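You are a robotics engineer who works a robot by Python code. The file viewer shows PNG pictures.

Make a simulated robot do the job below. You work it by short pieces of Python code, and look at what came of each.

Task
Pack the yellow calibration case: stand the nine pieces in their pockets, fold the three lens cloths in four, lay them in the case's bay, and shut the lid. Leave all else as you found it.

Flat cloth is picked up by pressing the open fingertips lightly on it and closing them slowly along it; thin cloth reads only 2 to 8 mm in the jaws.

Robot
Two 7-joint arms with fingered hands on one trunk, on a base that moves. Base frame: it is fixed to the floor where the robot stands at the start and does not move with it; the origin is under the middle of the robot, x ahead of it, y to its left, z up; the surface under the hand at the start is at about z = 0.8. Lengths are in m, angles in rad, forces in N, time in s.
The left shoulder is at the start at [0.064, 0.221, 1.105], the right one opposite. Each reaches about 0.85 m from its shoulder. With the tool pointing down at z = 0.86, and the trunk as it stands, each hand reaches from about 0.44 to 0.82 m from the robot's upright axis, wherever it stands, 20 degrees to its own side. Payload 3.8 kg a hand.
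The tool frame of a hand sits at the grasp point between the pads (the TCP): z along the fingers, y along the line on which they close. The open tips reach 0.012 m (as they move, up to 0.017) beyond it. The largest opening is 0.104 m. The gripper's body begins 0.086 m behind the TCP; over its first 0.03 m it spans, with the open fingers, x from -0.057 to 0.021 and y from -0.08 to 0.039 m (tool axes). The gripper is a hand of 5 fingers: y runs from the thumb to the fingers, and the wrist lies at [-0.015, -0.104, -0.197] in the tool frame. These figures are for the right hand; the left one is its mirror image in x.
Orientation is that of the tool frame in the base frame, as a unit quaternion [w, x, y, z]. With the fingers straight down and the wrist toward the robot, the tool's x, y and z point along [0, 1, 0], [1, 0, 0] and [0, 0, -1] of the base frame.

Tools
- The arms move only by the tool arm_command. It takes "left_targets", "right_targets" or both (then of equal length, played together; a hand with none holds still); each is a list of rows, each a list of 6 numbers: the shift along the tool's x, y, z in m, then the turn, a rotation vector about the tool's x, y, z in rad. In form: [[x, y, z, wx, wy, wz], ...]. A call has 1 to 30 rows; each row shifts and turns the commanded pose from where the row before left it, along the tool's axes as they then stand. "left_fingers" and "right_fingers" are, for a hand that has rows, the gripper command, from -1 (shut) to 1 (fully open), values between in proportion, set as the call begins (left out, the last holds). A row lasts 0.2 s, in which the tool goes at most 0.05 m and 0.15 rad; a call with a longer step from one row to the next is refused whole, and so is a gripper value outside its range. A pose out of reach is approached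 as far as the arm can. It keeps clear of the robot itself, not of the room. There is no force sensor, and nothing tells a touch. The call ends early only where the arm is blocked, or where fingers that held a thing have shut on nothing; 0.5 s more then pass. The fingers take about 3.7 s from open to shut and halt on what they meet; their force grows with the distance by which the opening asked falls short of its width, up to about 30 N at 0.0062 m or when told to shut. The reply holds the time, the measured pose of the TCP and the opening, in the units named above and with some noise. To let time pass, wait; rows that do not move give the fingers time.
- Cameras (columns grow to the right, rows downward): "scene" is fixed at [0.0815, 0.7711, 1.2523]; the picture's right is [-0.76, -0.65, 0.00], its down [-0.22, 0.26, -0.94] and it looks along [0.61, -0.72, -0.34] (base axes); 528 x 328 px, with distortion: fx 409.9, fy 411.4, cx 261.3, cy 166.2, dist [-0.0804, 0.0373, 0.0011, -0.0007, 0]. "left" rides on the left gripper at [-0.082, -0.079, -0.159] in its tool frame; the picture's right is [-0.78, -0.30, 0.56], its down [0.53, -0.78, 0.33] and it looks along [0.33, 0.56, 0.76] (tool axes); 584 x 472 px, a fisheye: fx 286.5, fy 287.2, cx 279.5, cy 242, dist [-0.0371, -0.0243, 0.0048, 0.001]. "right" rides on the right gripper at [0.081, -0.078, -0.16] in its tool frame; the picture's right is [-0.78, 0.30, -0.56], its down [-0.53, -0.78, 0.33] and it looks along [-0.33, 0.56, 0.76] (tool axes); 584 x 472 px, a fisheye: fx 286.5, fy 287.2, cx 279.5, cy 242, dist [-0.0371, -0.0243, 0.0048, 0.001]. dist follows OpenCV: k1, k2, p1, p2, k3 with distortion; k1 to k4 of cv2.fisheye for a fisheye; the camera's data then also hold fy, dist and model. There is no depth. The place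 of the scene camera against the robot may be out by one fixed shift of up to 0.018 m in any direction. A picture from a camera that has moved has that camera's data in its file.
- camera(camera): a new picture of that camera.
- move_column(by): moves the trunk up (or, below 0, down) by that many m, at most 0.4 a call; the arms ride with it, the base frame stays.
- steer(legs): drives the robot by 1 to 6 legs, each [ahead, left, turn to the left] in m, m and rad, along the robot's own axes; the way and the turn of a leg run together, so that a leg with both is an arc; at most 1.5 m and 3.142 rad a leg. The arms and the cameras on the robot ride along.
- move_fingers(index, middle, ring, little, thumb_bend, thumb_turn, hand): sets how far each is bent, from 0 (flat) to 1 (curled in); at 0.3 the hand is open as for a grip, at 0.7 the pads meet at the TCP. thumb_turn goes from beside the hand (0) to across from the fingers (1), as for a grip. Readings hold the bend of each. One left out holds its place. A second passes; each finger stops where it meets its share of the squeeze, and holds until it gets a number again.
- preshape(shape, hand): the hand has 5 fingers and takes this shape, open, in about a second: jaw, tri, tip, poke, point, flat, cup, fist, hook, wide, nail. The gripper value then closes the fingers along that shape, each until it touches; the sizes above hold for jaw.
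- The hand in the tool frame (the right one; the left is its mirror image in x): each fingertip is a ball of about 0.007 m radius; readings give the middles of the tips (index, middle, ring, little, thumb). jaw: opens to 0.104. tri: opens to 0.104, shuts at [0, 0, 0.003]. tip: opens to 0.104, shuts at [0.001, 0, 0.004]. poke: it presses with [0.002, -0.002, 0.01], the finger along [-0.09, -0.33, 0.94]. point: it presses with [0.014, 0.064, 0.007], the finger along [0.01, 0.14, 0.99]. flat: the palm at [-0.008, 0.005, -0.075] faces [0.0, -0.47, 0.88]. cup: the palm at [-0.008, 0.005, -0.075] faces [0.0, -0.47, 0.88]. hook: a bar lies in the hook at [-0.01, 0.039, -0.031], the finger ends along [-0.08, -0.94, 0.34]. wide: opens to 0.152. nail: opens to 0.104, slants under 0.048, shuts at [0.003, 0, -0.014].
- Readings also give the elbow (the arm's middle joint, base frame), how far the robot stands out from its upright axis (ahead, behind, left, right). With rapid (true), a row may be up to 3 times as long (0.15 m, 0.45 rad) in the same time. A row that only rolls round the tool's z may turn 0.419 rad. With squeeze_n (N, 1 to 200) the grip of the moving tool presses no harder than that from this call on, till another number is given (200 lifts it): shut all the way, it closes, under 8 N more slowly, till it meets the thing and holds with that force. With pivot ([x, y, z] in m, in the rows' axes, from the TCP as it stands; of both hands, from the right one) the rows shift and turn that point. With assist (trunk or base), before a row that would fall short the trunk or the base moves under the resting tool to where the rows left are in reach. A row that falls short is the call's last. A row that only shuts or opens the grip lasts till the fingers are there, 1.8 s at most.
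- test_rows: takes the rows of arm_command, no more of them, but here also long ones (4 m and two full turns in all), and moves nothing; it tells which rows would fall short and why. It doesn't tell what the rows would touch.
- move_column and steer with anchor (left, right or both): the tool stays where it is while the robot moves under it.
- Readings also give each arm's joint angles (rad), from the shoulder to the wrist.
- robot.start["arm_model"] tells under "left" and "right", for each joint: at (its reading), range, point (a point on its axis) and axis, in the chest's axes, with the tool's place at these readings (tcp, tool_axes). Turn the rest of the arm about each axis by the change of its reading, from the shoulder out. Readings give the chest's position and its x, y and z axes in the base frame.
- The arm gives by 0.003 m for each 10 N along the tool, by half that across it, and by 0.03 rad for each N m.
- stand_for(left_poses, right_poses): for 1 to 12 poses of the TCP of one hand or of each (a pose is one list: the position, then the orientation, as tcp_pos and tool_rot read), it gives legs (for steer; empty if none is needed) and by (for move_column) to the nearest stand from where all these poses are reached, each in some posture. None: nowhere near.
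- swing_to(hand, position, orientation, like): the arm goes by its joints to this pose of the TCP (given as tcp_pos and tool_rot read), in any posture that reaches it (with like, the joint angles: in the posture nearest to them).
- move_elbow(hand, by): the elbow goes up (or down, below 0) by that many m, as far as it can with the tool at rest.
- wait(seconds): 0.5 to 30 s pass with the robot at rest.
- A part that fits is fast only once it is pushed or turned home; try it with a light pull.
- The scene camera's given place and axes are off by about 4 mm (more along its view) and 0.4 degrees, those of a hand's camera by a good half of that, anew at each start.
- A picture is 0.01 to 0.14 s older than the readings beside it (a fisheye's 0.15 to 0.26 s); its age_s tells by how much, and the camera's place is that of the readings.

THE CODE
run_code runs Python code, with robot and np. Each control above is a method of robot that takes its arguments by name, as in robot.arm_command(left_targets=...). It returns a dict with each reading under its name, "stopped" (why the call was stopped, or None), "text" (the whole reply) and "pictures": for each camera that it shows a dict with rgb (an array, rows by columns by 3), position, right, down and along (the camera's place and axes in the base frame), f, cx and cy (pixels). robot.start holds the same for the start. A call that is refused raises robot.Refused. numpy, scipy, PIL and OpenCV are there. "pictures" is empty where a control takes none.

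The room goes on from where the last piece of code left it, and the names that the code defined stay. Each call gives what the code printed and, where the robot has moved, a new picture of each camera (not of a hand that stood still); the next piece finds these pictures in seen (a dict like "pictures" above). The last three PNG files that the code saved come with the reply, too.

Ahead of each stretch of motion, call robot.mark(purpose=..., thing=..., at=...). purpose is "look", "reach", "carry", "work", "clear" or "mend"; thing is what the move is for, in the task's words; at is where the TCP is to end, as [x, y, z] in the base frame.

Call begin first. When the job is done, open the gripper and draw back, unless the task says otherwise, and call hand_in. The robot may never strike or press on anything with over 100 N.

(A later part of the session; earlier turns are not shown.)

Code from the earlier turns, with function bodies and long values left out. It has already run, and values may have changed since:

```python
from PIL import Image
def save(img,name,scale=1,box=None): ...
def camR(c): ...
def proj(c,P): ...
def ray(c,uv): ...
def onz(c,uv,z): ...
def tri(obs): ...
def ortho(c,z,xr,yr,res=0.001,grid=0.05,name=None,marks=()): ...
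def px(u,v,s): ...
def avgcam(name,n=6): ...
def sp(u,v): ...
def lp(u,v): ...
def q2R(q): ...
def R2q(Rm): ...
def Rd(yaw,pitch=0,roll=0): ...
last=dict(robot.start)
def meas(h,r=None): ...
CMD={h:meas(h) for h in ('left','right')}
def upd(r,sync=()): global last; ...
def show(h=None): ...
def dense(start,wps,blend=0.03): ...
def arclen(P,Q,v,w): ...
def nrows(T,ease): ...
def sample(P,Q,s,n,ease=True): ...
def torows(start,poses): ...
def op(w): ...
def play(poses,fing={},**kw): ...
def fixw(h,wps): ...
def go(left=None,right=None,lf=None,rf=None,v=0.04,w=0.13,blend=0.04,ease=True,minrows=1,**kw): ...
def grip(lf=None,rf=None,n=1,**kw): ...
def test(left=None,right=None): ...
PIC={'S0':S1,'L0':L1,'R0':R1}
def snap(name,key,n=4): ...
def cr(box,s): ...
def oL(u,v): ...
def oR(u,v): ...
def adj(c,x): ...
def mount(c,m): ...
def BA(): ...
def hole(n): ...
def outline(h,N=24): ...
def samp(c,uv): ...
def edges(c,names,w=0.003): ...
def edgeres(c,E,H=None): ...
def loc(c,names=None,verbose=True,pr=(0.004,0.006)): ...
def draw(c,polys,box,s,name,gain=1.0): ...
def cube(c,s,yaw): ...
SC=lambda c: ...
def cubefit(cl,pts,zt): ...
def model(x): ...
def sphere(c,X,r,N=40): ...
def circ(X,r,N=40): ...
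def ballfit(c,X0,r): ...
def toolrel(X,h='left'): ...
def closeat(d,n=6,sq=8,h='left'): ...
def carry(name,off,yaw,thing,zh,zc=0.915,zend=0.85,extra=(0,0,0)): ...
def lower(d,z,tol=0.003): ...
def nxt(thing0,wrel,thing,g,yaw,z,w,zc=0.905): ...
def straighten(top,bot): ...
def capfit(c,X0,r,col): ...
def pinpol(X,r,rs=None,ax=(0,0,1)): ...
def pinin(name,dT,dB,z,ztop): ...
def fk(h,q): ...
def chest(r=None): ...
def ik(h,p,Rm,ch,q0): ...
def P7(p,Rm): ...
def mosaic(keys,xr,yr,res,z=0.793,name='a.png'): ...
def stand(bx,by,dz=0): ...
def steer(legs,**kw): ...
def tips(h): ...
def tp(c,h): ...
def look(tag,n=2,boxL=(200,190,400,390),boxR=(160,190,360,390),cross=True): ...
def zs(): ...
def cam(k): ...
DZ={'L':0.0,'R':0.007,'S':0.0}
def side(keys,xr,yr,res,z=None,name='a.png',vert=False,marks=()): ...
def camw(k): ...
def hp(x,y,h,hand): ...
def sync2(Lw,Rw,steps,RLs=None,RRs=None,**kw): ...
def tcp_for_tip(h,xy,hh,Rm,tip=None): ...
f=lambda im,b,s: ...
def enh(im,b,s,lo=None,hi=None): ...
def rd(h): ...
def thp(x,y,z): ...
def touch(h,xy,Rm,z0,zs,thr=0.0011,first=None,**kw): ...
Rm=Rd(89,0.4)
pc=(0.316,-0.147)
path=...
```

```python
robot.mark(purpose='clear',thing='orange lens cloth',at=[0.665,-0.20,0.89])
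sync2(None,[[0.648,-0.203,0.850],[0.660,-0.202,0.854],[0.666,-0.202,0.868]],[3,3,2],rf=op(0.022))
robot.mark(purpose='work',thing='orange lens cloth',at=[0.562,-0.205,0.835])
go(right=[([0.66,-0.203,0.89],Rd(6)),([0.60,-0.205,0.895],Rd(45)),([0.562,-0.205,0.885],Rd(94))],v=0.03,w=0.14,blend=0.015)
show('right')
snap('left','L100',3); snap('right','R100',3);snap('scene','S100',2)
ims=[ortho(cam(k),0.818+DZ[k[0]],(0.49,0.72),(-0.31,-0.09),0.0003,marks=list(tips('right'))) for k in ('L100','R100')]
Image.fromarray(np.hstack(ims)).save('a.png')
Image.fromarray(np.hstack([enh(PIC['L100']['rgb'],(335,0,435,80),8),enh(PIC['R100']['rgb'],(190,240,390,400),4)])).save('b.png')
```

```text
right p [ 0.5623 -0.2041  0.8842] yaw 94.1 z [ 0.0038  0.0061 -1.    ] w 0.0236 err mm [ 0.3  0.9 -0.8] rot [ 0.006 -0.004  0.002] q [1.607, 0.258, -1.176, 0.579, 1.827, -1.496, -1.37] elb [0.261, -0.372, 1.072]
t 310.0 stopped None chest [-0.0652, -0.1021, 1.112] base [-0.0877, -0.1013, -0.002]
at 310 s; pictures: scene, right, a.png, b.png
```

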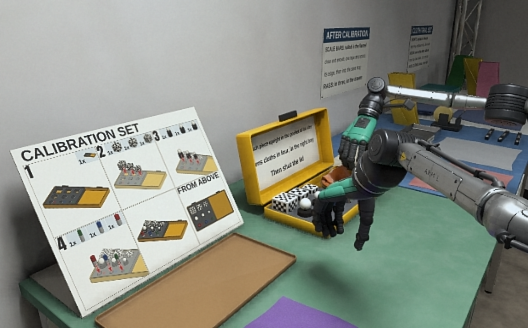

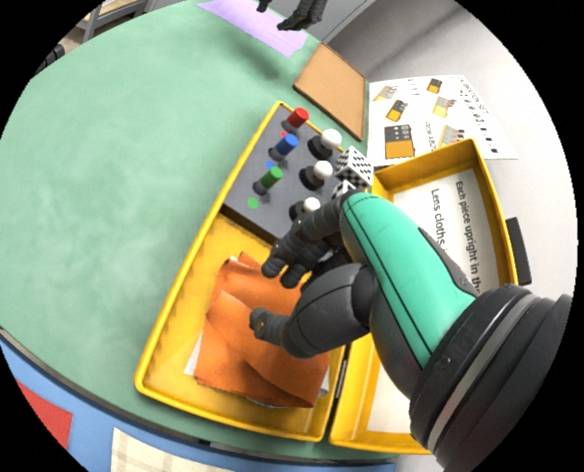

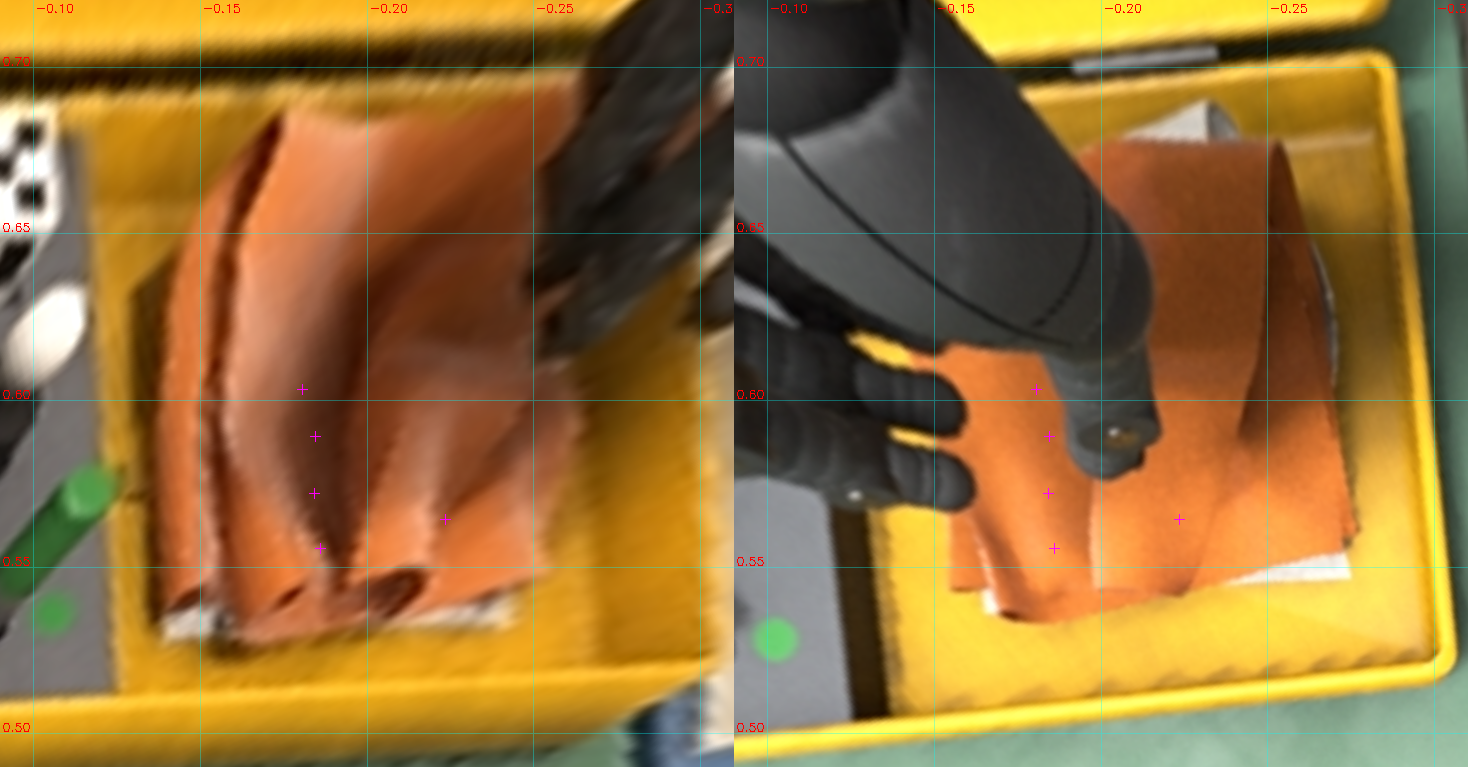

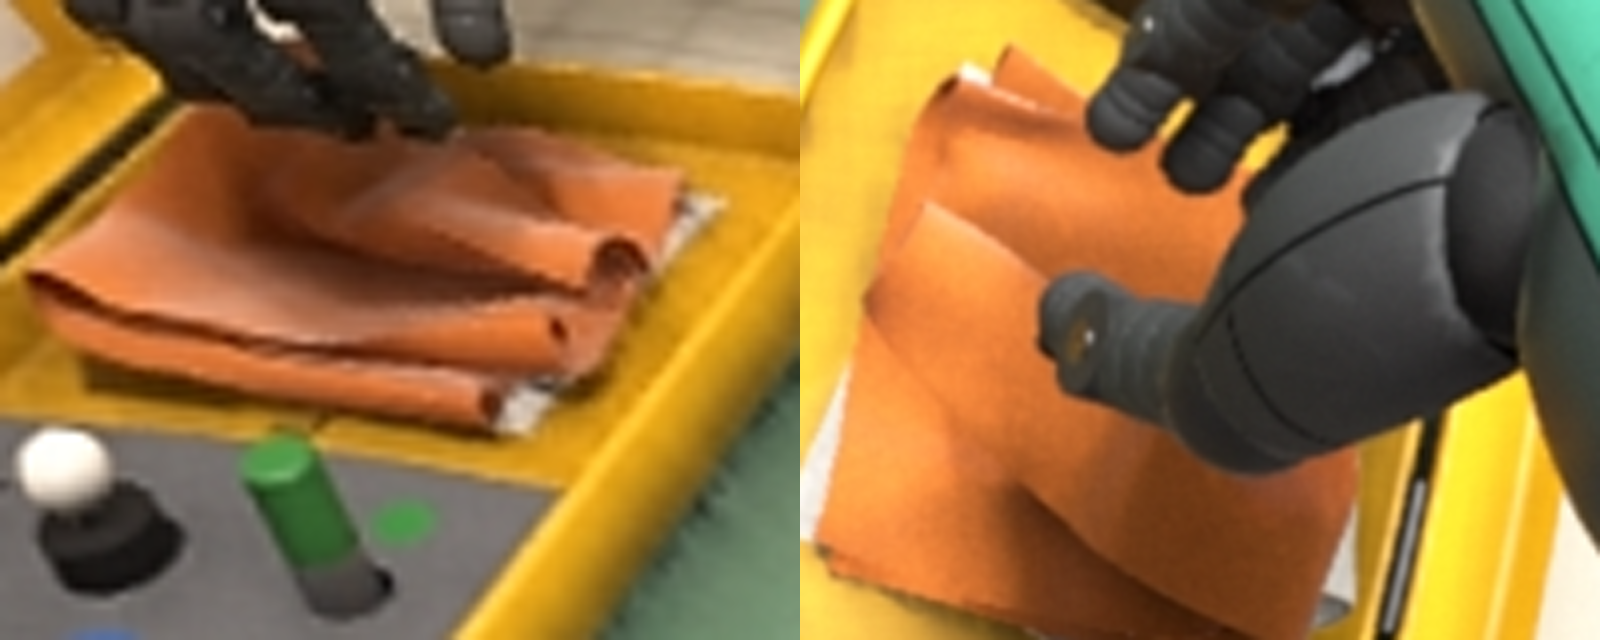

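```python
print(touch('right',(0.561,-0.203),Rd(94,0.2),0.836,(0.8325,0.831,0.8298,0.8286,0.8274),thr=0.0012))
print(last['right_bend'])
snap('left','L101',3); snap('right','R101',3)
Image.fromarray(np.hstack([enh(PIC['L101']['rgb'],(335,0,435,80),8),enh(PIC['R101']['rgb'],(190,240,390,400),4)])).save('b.png')
```

```text
cmd 0.8360 z 0.8352 dz -0.8 rot [-0. -2.  2.] w 0.0236 tipy [ 0.0186  0.019   0.0177 -0.0194] tipz [0.0038 0.0036 0.0002 0.003 ]
cmd 0.8325 z 0.8321 dz -0.4 rot [-0. -4. -0.] w 0.0236 tipy [ 0.0186  0.019   0.0177 -0.0194] tipz [0.0038 0.0036 0.0002 0.003 ]
cmd 0.8310 z 0.8316 dz 0.6 rot [-0. -4. -0.] w 0.0236 tipy [ 0.0186  0.019   0.0177 -0.0194] tipz [0.0038 0.0036 0.0002 0.003 ]
True
[0.62, 0.61, 0.62, 0.62, 0.61, 1.0]
at 312 s; pictures: scene, right, b.png
```

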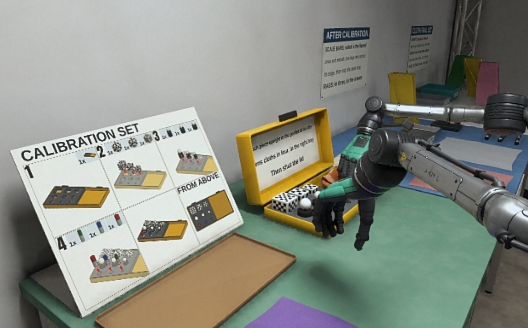

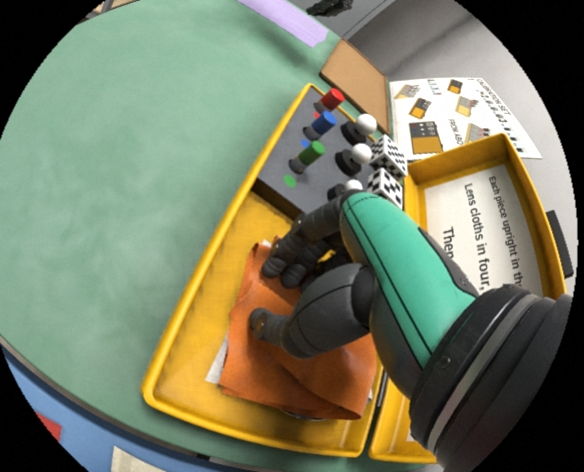

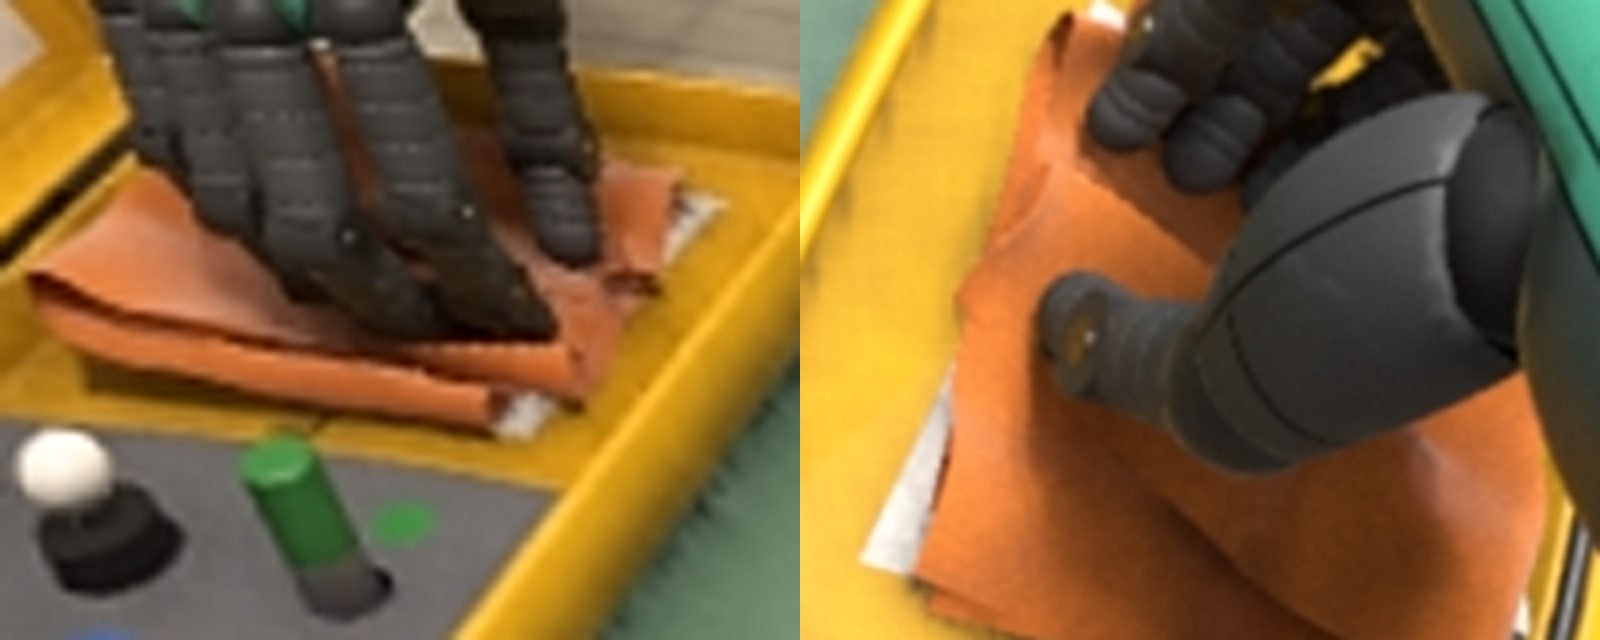

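```python
play({'right':[(np.array([0.561,-0.203,0.8303]),Rd(94,-0.8))]}); rd('right')
r=upd(robot.move_fingers(thumb_bend=0.46,hand='right')); rd('right'); print(last['right_bend'])
snap('left','L102',3); snap('right','R102',3)
Image.fromarray(np.hstack([enh(PIC['L102']['rgb'],(335,0,435,80),8),enh(PIC['R102']['rgb'],(190,240,390,400),4)])).save('b.png')
```

```text
cmd 0.8303 z 0.8309 dz 0.6 rot [2. 1. 2.] w 0.0235 tipy [ 0.0186  0.019   0.0177 -0.0194] tipz [0.0038 0.0036 0.0002 0.003 ]
cmd 0.8303 z 0.8311 dz 0.8 rot [0. 1. 2.] w 0.0416 tipy [ 0.0164  0.0191  0.0177 -0.0391] tipz [0.0044 0.0038 0.0002 0.0032]
[0.62, 0.62, 0.62, 0.62, 0.5, 1.0]
at 314 s; pictures: scene, right, b.png
```

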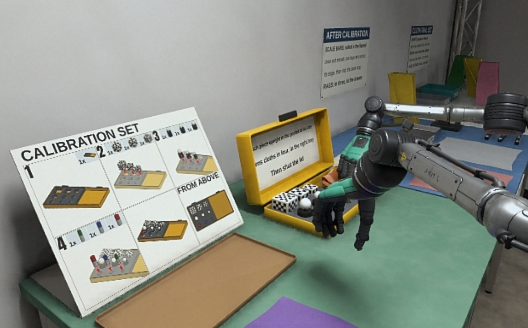

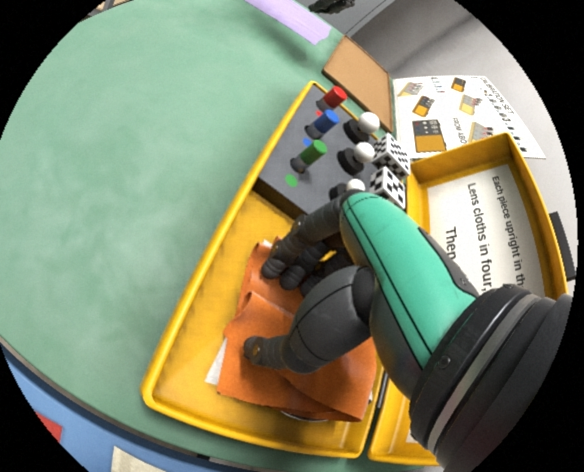

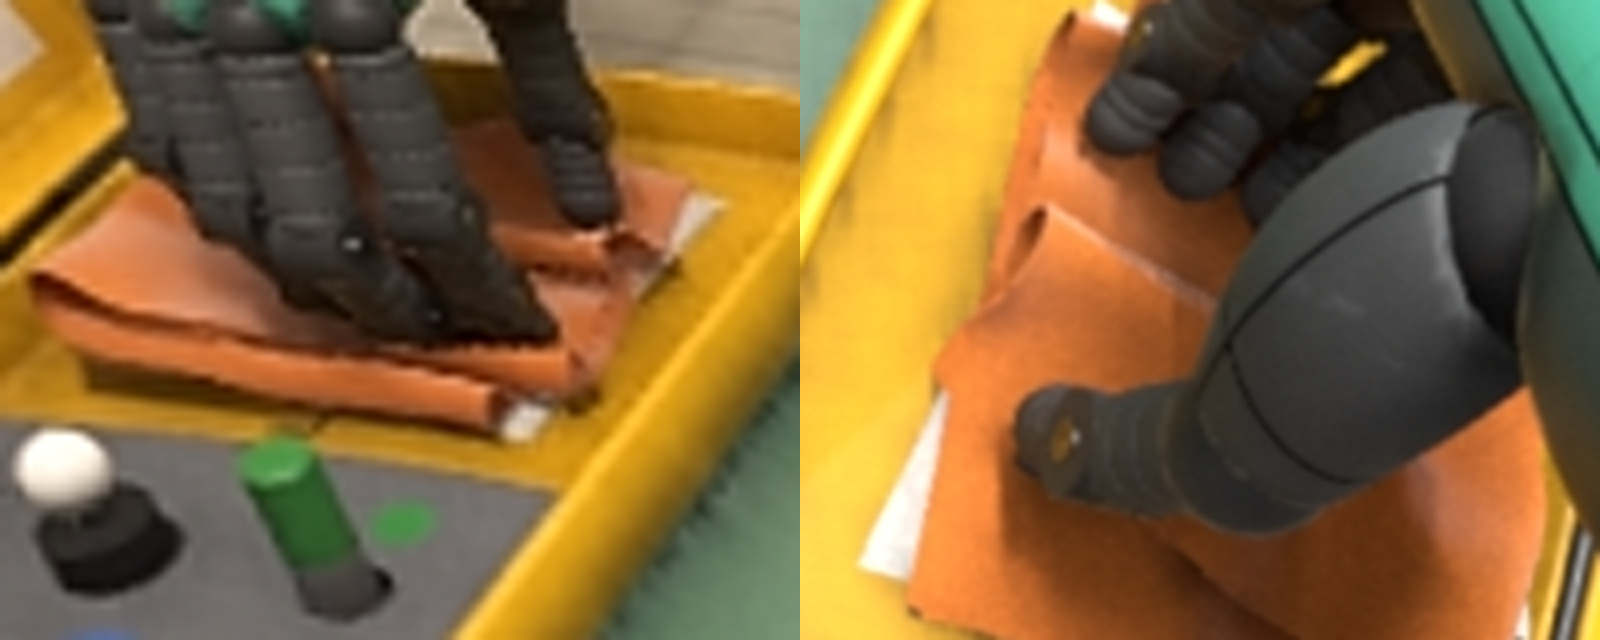

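```python
play({'right':[(np.array([0.561,-0.203,0.8297]),Rd(94,-0.2))]}); rd('right')
r=upd(robot.move_fingers(thumb_bend=0.25,hand='right')); rd('right'); print(last['right_bend'])
snap('left','L103',3); snap('right','R103',3)
Image.fromarray(np.hstack([enh(PIC['L103']['rgb'],(335,0,435,100),8),enh(PIC['R103']['rgb'],(190,240,390,440),4)])).save('b.png')
```

```text
cmd 0.8297 z 0.8308 dz 1.1 rot [-3. -4.  2.] w 0.0417 tipy [ 0.0164  0.0191  0.0177 -0.0391] tipz [0.0044 0.0038 0.0002 0.0032]
cmd 0.8297 z 0.8309 dz 1.2 rot [-3. -4.  2.] w 0.066 tipy [ 0.0164  0.0191  0.0177 -0.0618] tipz [ 0.0044  0.0038  0.0002 -0.0005]
[0.62, 0.62, 0.62, 0.62, 0.28, 1.0]
at 316 s; pictures: scene, right, b.png
```

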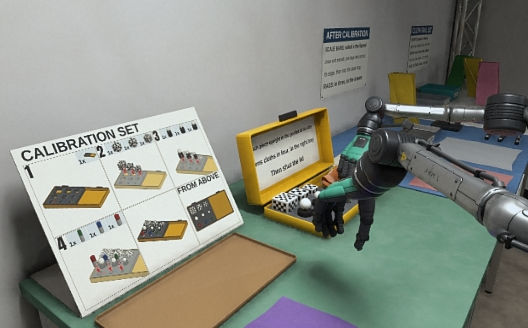

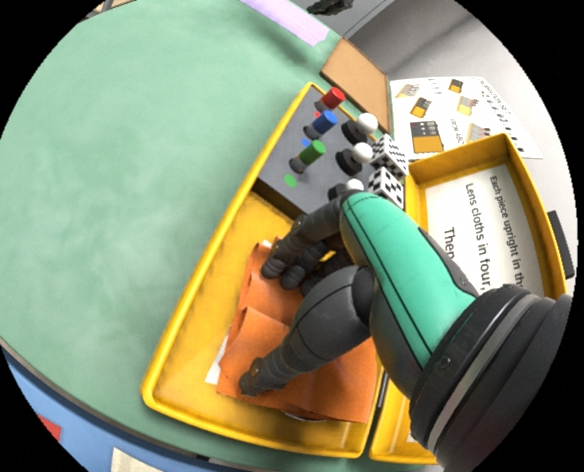

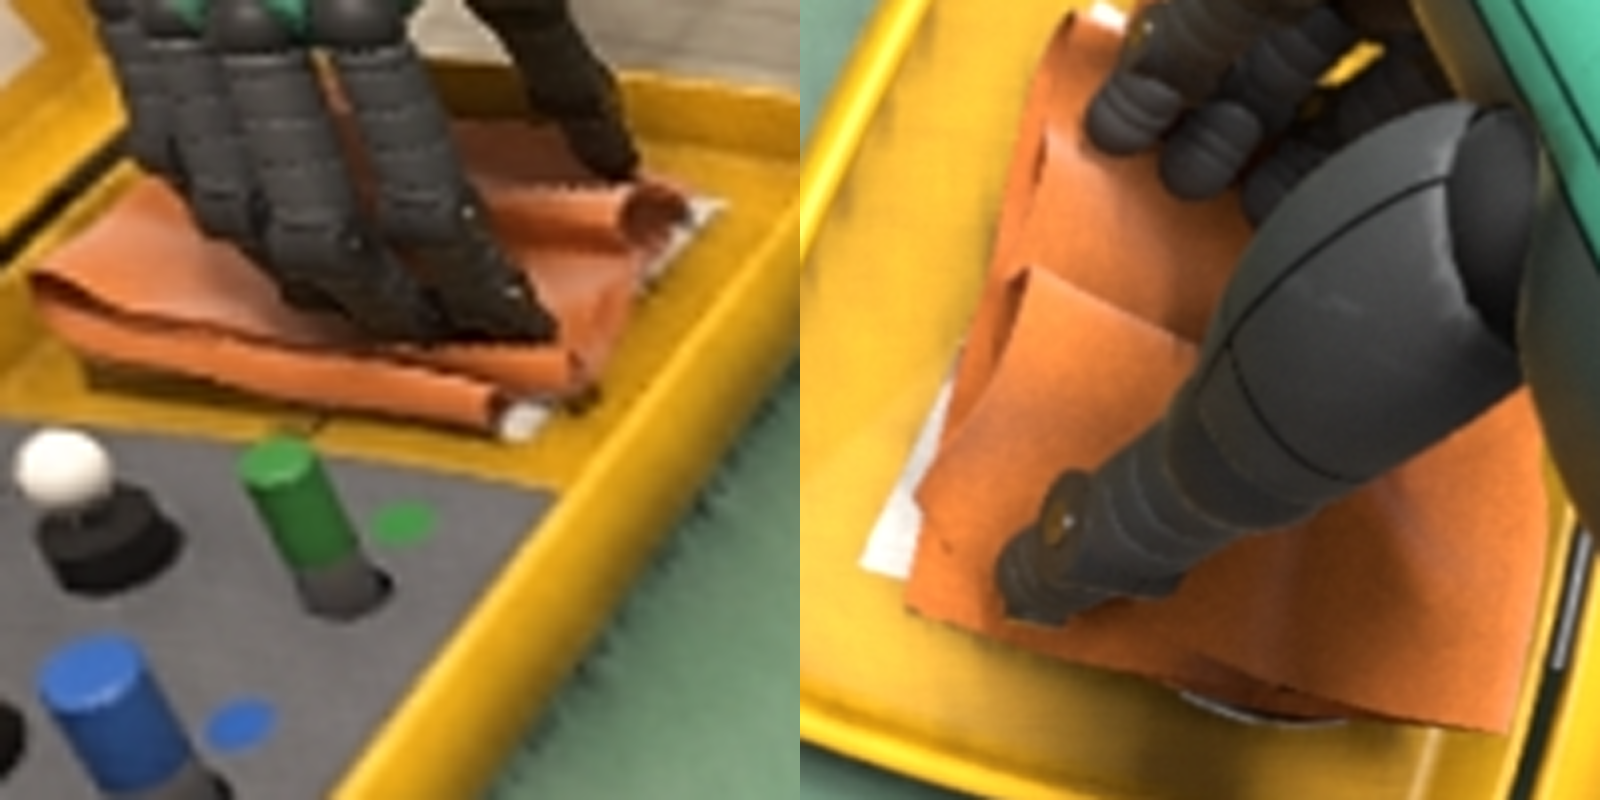

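```python
robot.mark(purpose='clear',thing='orange lens cloth',at=[0.44,-0.10,0.92])
go(right=[([0.561,-0.203,0.875],Rd(94)),([0.53,-0.195,0.91],Rd(80)),([0.45,-0.16,0.925],Rd(50))],v=0.03,blend=0.02); rd('right')
snap('left','L104',3); snap('right','R104',3)
ims=[ortho(cam(k),0.818+DZ[k[0]],(0.49,0.72),(-0.31,-0.09),0.0003) for k in ('L104','R104')]
Image.fromarray(np.hstack(ims)).save('a.png')
pole=np.array([[0.0815,0.7711,z] for z in np.linspace(0,1.25,26)])
draw(camw('R67'),[(pole,(255,0,0))],(0,0,480,200),3,'b.png')
for k,uv in (('R95',(140,75)),('R63',(125,87)),('R67',(122,104))): print(k,onz(camw(k),uv,0.0))
```

```text
cmd 0.9250 z 0.9248 dz -0.2 rot [-6.  2. -0.] w 0.0668 tipy [ 0.018   0.0191  0.0177 -0.064 ] tipz [ 0.004   0.0038  0.0002 -0.0001]
R95 [-0.3948  0.9546  0.    ]
R63 [-0.4072  0.9416 -0.    ]
R67 [-0.4087  0.962   0.    ]
at 318 s; pictures: scene, right, a.png, b.png
```

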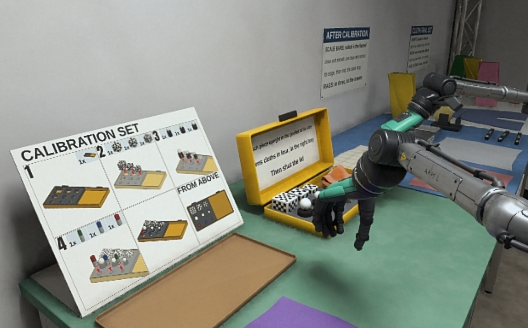

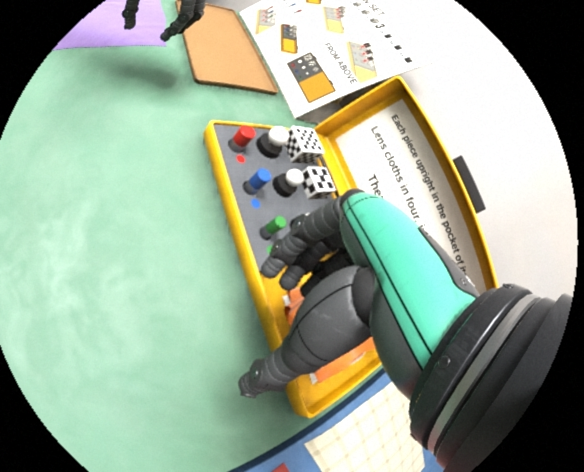

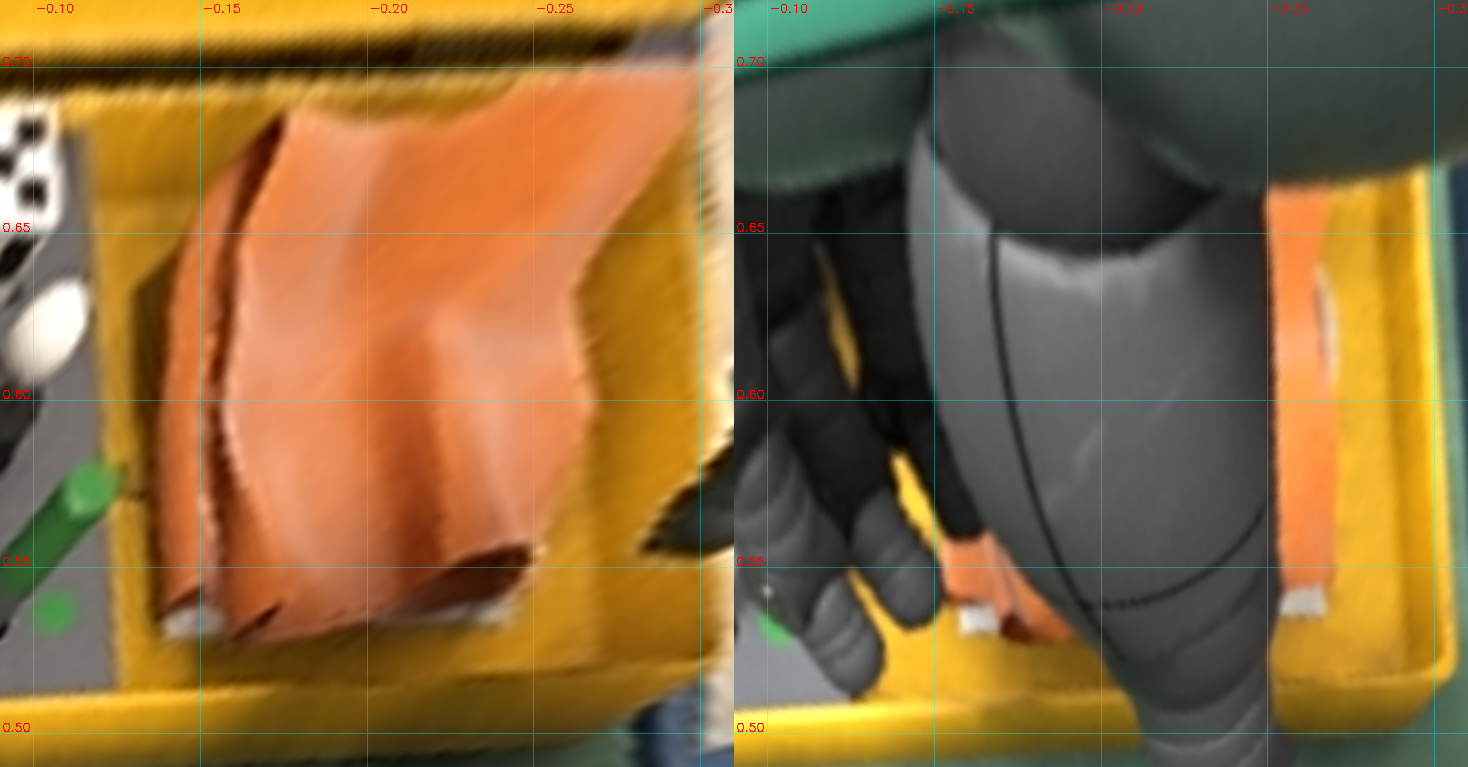

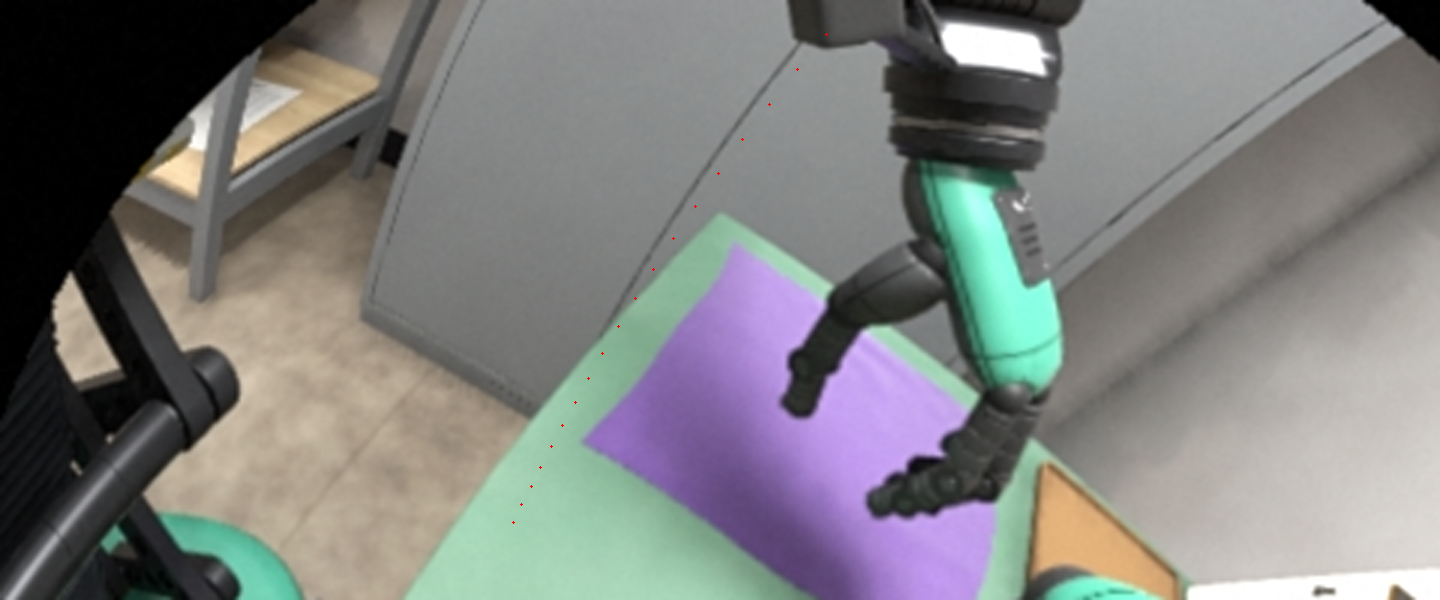

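```python
robot.mark(purpose='reach',thing='purple lens cloth',at=[0.31,0.408,0.815])
steer([[-0.092,0.37,0.002]])
show()
RL_,RR_=Rd(-7,0.6),Rd(17,0.6)
go(left=[(hp(0.301,0.512,0.045,'left'),RL_)],right=[(hp(0.321,0.303,0.045,'right'),RR_)],lf=op(0.046),rf=op(0.046),v=0.03)
show()
snap('left','L105',3); snap('right','R105',3)
side(['L105','R105'],(0.14,0.48),(0.24,0.58),0.0005,name='a.png',marks=list(tips('right'))+list(tips('left')))
```

```text
None [-0.1827, 0.2669, 0.009]
left p [0.2926 0.5522 0.8951] yaw -19.7 z [-0.0044 -0.0007 -1.    ] w 0.0418 err mm [0. 0. 0.] rot [0. 0. 0.] q [1.229, 1.52, -1.065, 2.185, 1.311, -0.955, 0.384] elb [-0.079, 0.778, 1.096]
right p [0.3588 0.2118 0.9243] yaw 50.4 z [ 0.0027  0.0075 -1.    ] w 0.0668 err mm [0. 0. 0.] rot [0. 0. 0.] q [1.602, 0.789, -1.332, 1.824, 1.395, -1.075, 0.161] elb [0.1082, -0.14, 1.0751]
t 320.9 stopped None chest [-0.1572, 0.2659, 1.1116] base [-0.1827, 0.2669, 0.009]
left p [0.3007 0.5122 0.8554] yaw -7.2 z [ 0.0128  0.0006 -0.9999] w 0.0455 err mm [-0.3  0.2 -0.1] rot [ 0.002 -0.002 -0.004] q [1.168, 1.356, -1.115, 2.243, 0.913, -1.077, 0.857] elb [-0.0412, 0.7679, 1.0651]
right p [0.3213 0.3033 0.8632] yaw 17.0 z [ 0.0116 -0.0011 -0.9999] w 0.0456 err mm [0.3 0.3 0.2] rot [-0.004 -0.002 -0.   ] q [1.552, 0.482, -1.489, 1.925, 0.784, -1.356, 1.189] elb [0.1499, -0.0621, 1.049]
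t 322.7 stopped None chest [-0.1576, 0.2663, 1.1112] base [-0.1827, 0.2668, 0.009]
at 323 s; pictures: scene, right, left, a.png
```

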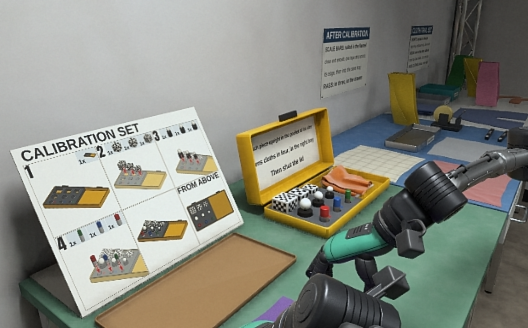

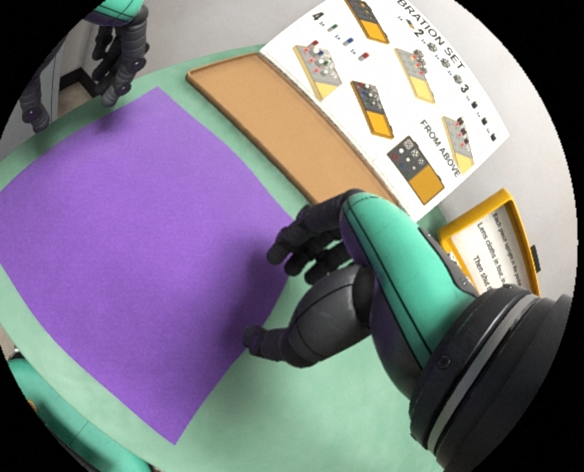

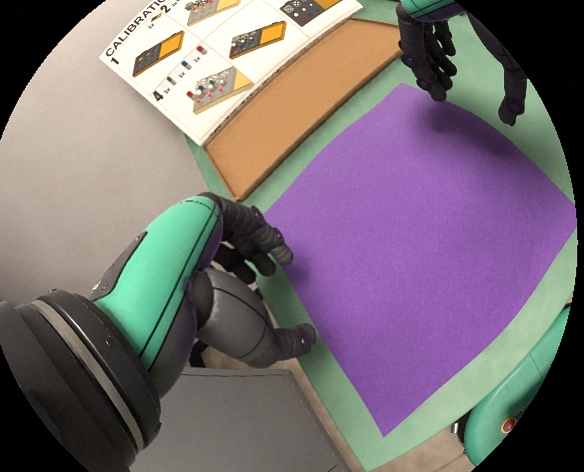

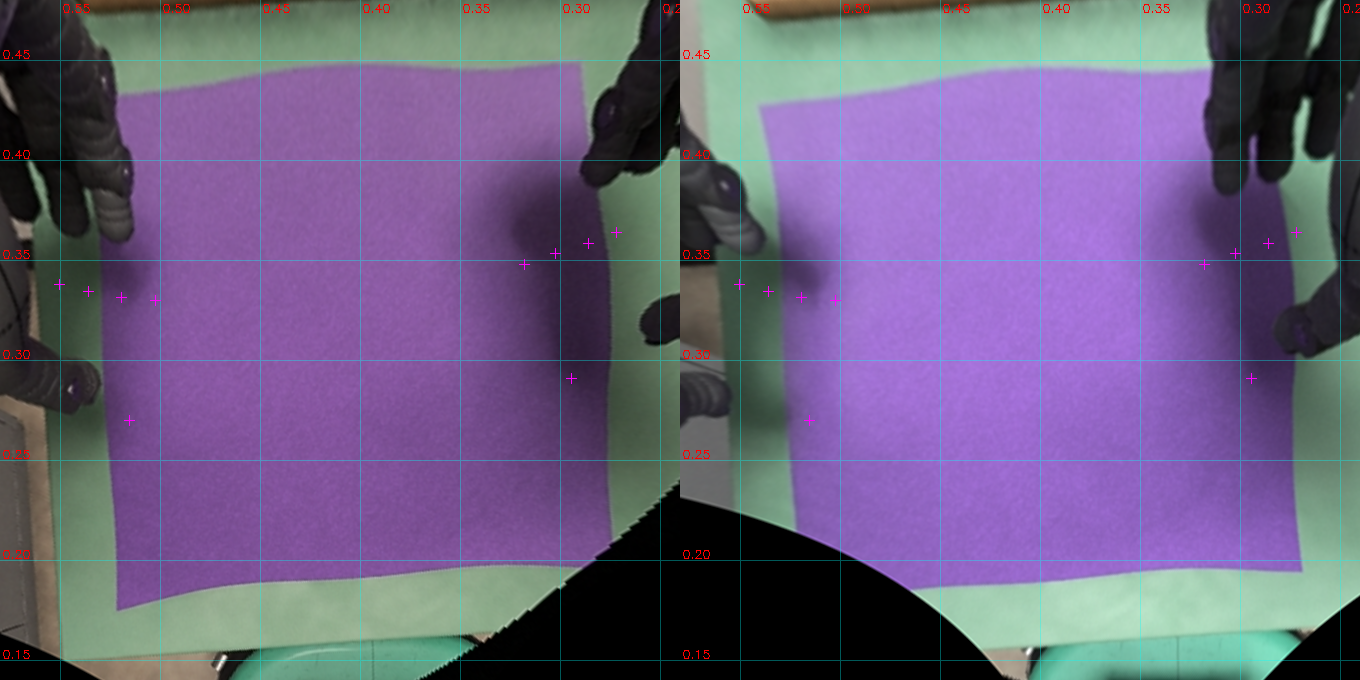

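```python
RL_,RR_=Rd(-4,0.5),Rd(14,0.5)
pl,pr=(0.303,0.507),(0.320,0.297)
go(left=[(hp(*pl,0.025,'left'),RL_),(hp(*pl,0.005,'left'),RL_)],right=[(hp(*pr,0.025,'right'),RR_),(hp(*pr,0.004,'right'),RR_)],v=0.014,blend=0.015); rd('left'); rd('right')
l0=meas('left')[0][2]-CMD['left'][0][2]; r0=meas('right')[0][2]-CMD['right'][0][2]
zl,zr=0.8100,0.8160
for i in range(5):
    sync2([[*pl,zl]],[[*pr,zr]],[1 if i else 2]); rd('left'); rd('right')
    dl=meas('left')[0][2]-zl-l0; dr=meas('right')[0][2]-zr-r0
    if dl>0.0013 and dr>0.0013: break
    zl-=min(0.0017,0.0019-dl) if dl<=0.0013 else 0; zr-=min(0.0017,0.0019-dr) if dr<=0.0013 else 0
print(dl,dr)
look('106')
```

```text
cmd 0.8155 z 0.8157 dz 0.2 rot [ 0.  0. -2.] w 0.0455 tipy [ 0.0302  0.0295  0.0307 -0.0309] tipz [ 0.0038  0.0044 -0.0002  0.0028]
cmd 0.8220 z 0.8222 dz 0.2 rot [ 1. -4. -5.] w 0.0456 tipy [ 0.0298  0.0304  0.0303 -0.0317] tipz [ 0.0042  0.0039 -0.0005  0.003 ]
cmd 0.8100 z 0.8108 dz 0.8 rot [ 0.  0. -2.] w 0.0456 tipy [ 0.0302  0.0295  0.0307 -0.0309] tipz [ 0.0038  0.0044 -0.0002  0.0028]
cmd 0.8160 z 0.8165 dz 0.5 rot [-2. -4. -4.] w 0.0456 tipy [ 0.0298  0.0304  0.0303 -0.0317] tipz [ 0.0042  0.0039 -0.0005  0.003 ]
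cmd 0.8087 z 0.8105 dz 1.8 rot [ 0.  0. -2.] w 0.0456 tipy [ 0.0302  0.0295  0.0307 -0.0303] tipz [ 0.0038  0.0044 -0.0002  0.004 ]
cmd 0.8144 z 0.8162 dz 1.8 rot [ 1. -4. -5.] w 0.0453 tipy [ 0.0298  0.0304  0.0303 -0.0308] tipz [ 0.0042  0.0039 -0.0005  0.0031]
0.0016000000000000458 0.0016000000000000458
at 325 s; pictures: scene, right, left, a.png, b.png
```

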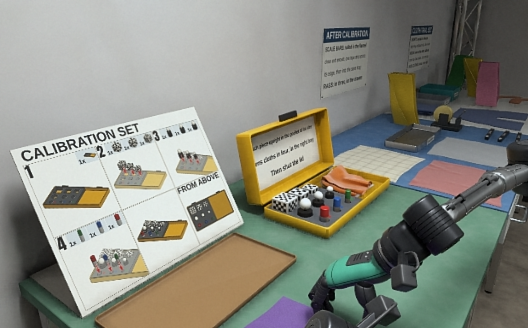

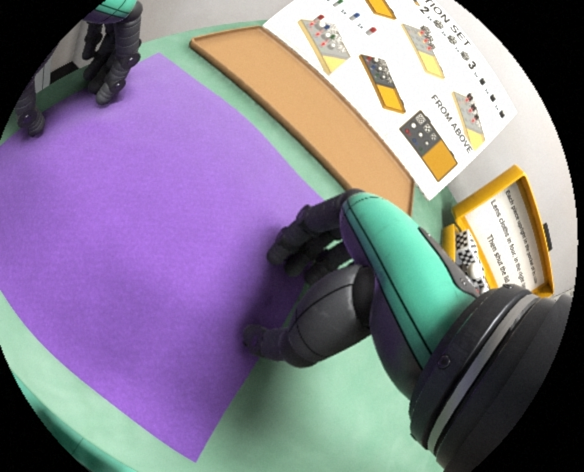

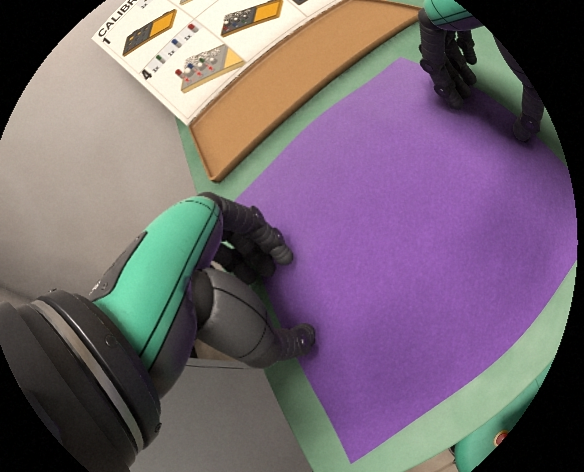

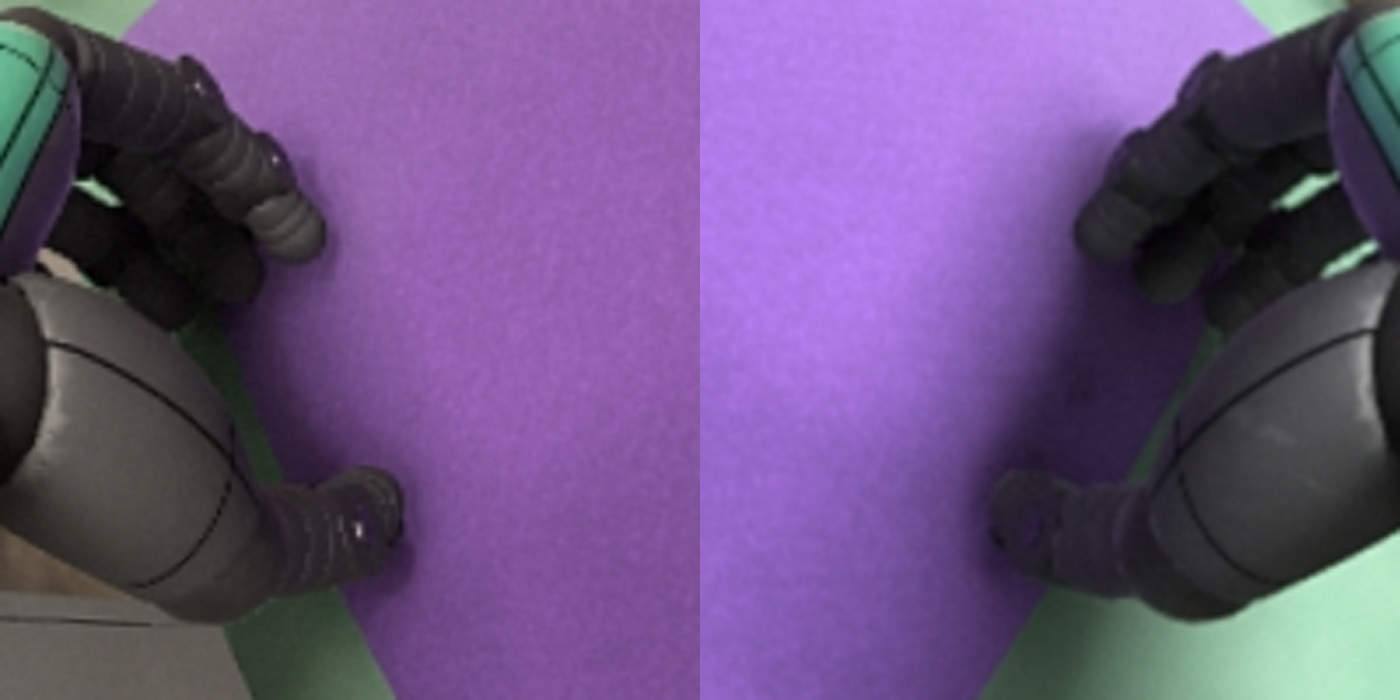

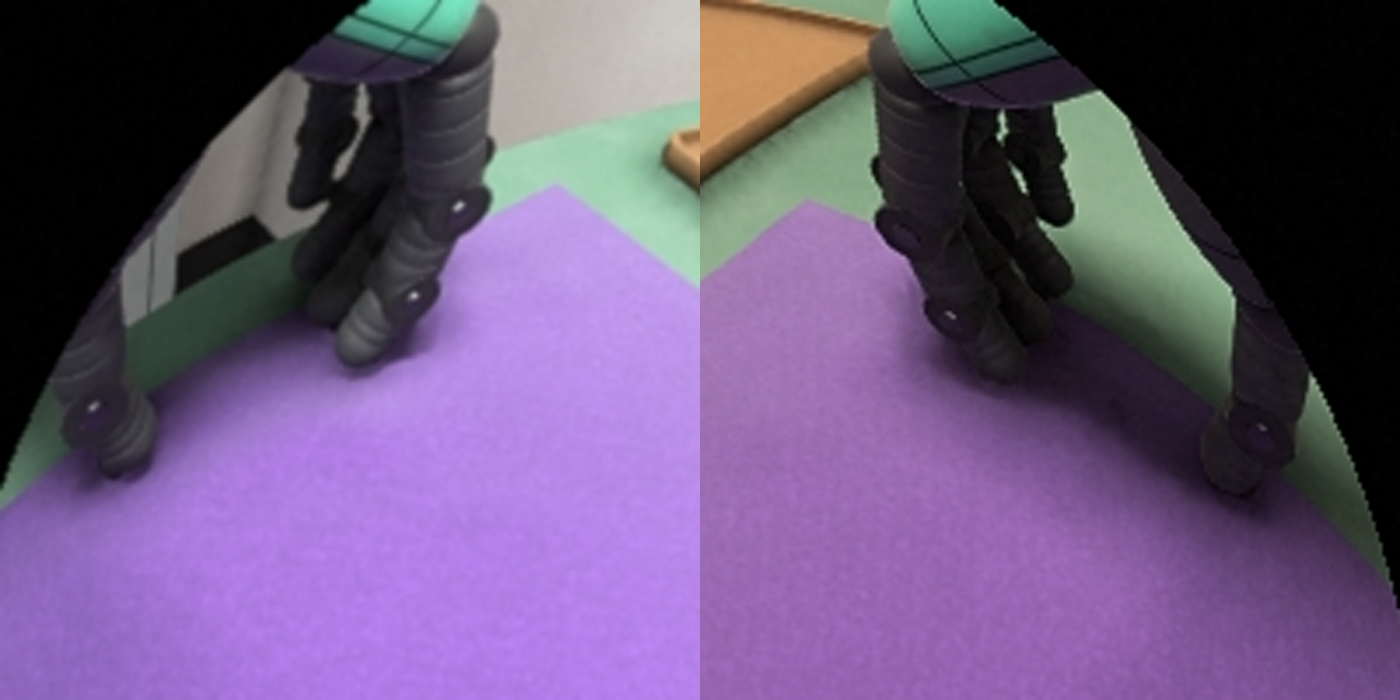

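```python
robot.mark(purpose='work',thing='purple lens cloth',at=[0.31,0.402,0.96])
grip(lf=-1,rf=-1,n=2); rd('left'); rd('right')
look('107',cross=False); Image.open('a.png').save('c.png')
sync2([hp(*pl,0.016,'left'),hp(*pl,0.028,'left')],[hp(*pr,0.014,'right'),hp(*pr,0.026,'right')],[1,2]); rd('left'); rd('right')
look('108')
```

```text
cmd 0.8087 z 0.8118 dz 3.1 rot [-4. -1. -2.] w 0.0 tipy [ 0.0049 -0.0023 -0.0001 -0.0083] tipz [ 0.0052  0.0034 -0.0003  0.0039]
cmd 0.8144 z 0.8167 dz 2.3 rot [-2. -1. -5.] w 0.0 tipy [ 0.0055  0.0034 -0.0001 -0.0067] tipz [0.0049 0.004  0.0014 0.002 ]
cmd 0.8385 z 0.8388 dz 0.3 rot [ 0.  0. -2.] w 0.0 tipy [ 0.0049 -0.0004 -0.0001 -0.0083] tipz [ 0.0052  0.0046 -0.0003  0.0039]
cmd 0.8440 z 0.8438 dz -0.2 rot [-2. -4. -5.] w 0.0 tipy [ 0.0055  0.0047 -0.0001 -0.0077] tipz [0.0049 0.0032 0.0014 0.0032]
at 331 s; pictures: scene, right, left, c.png, a.png, b.png
```

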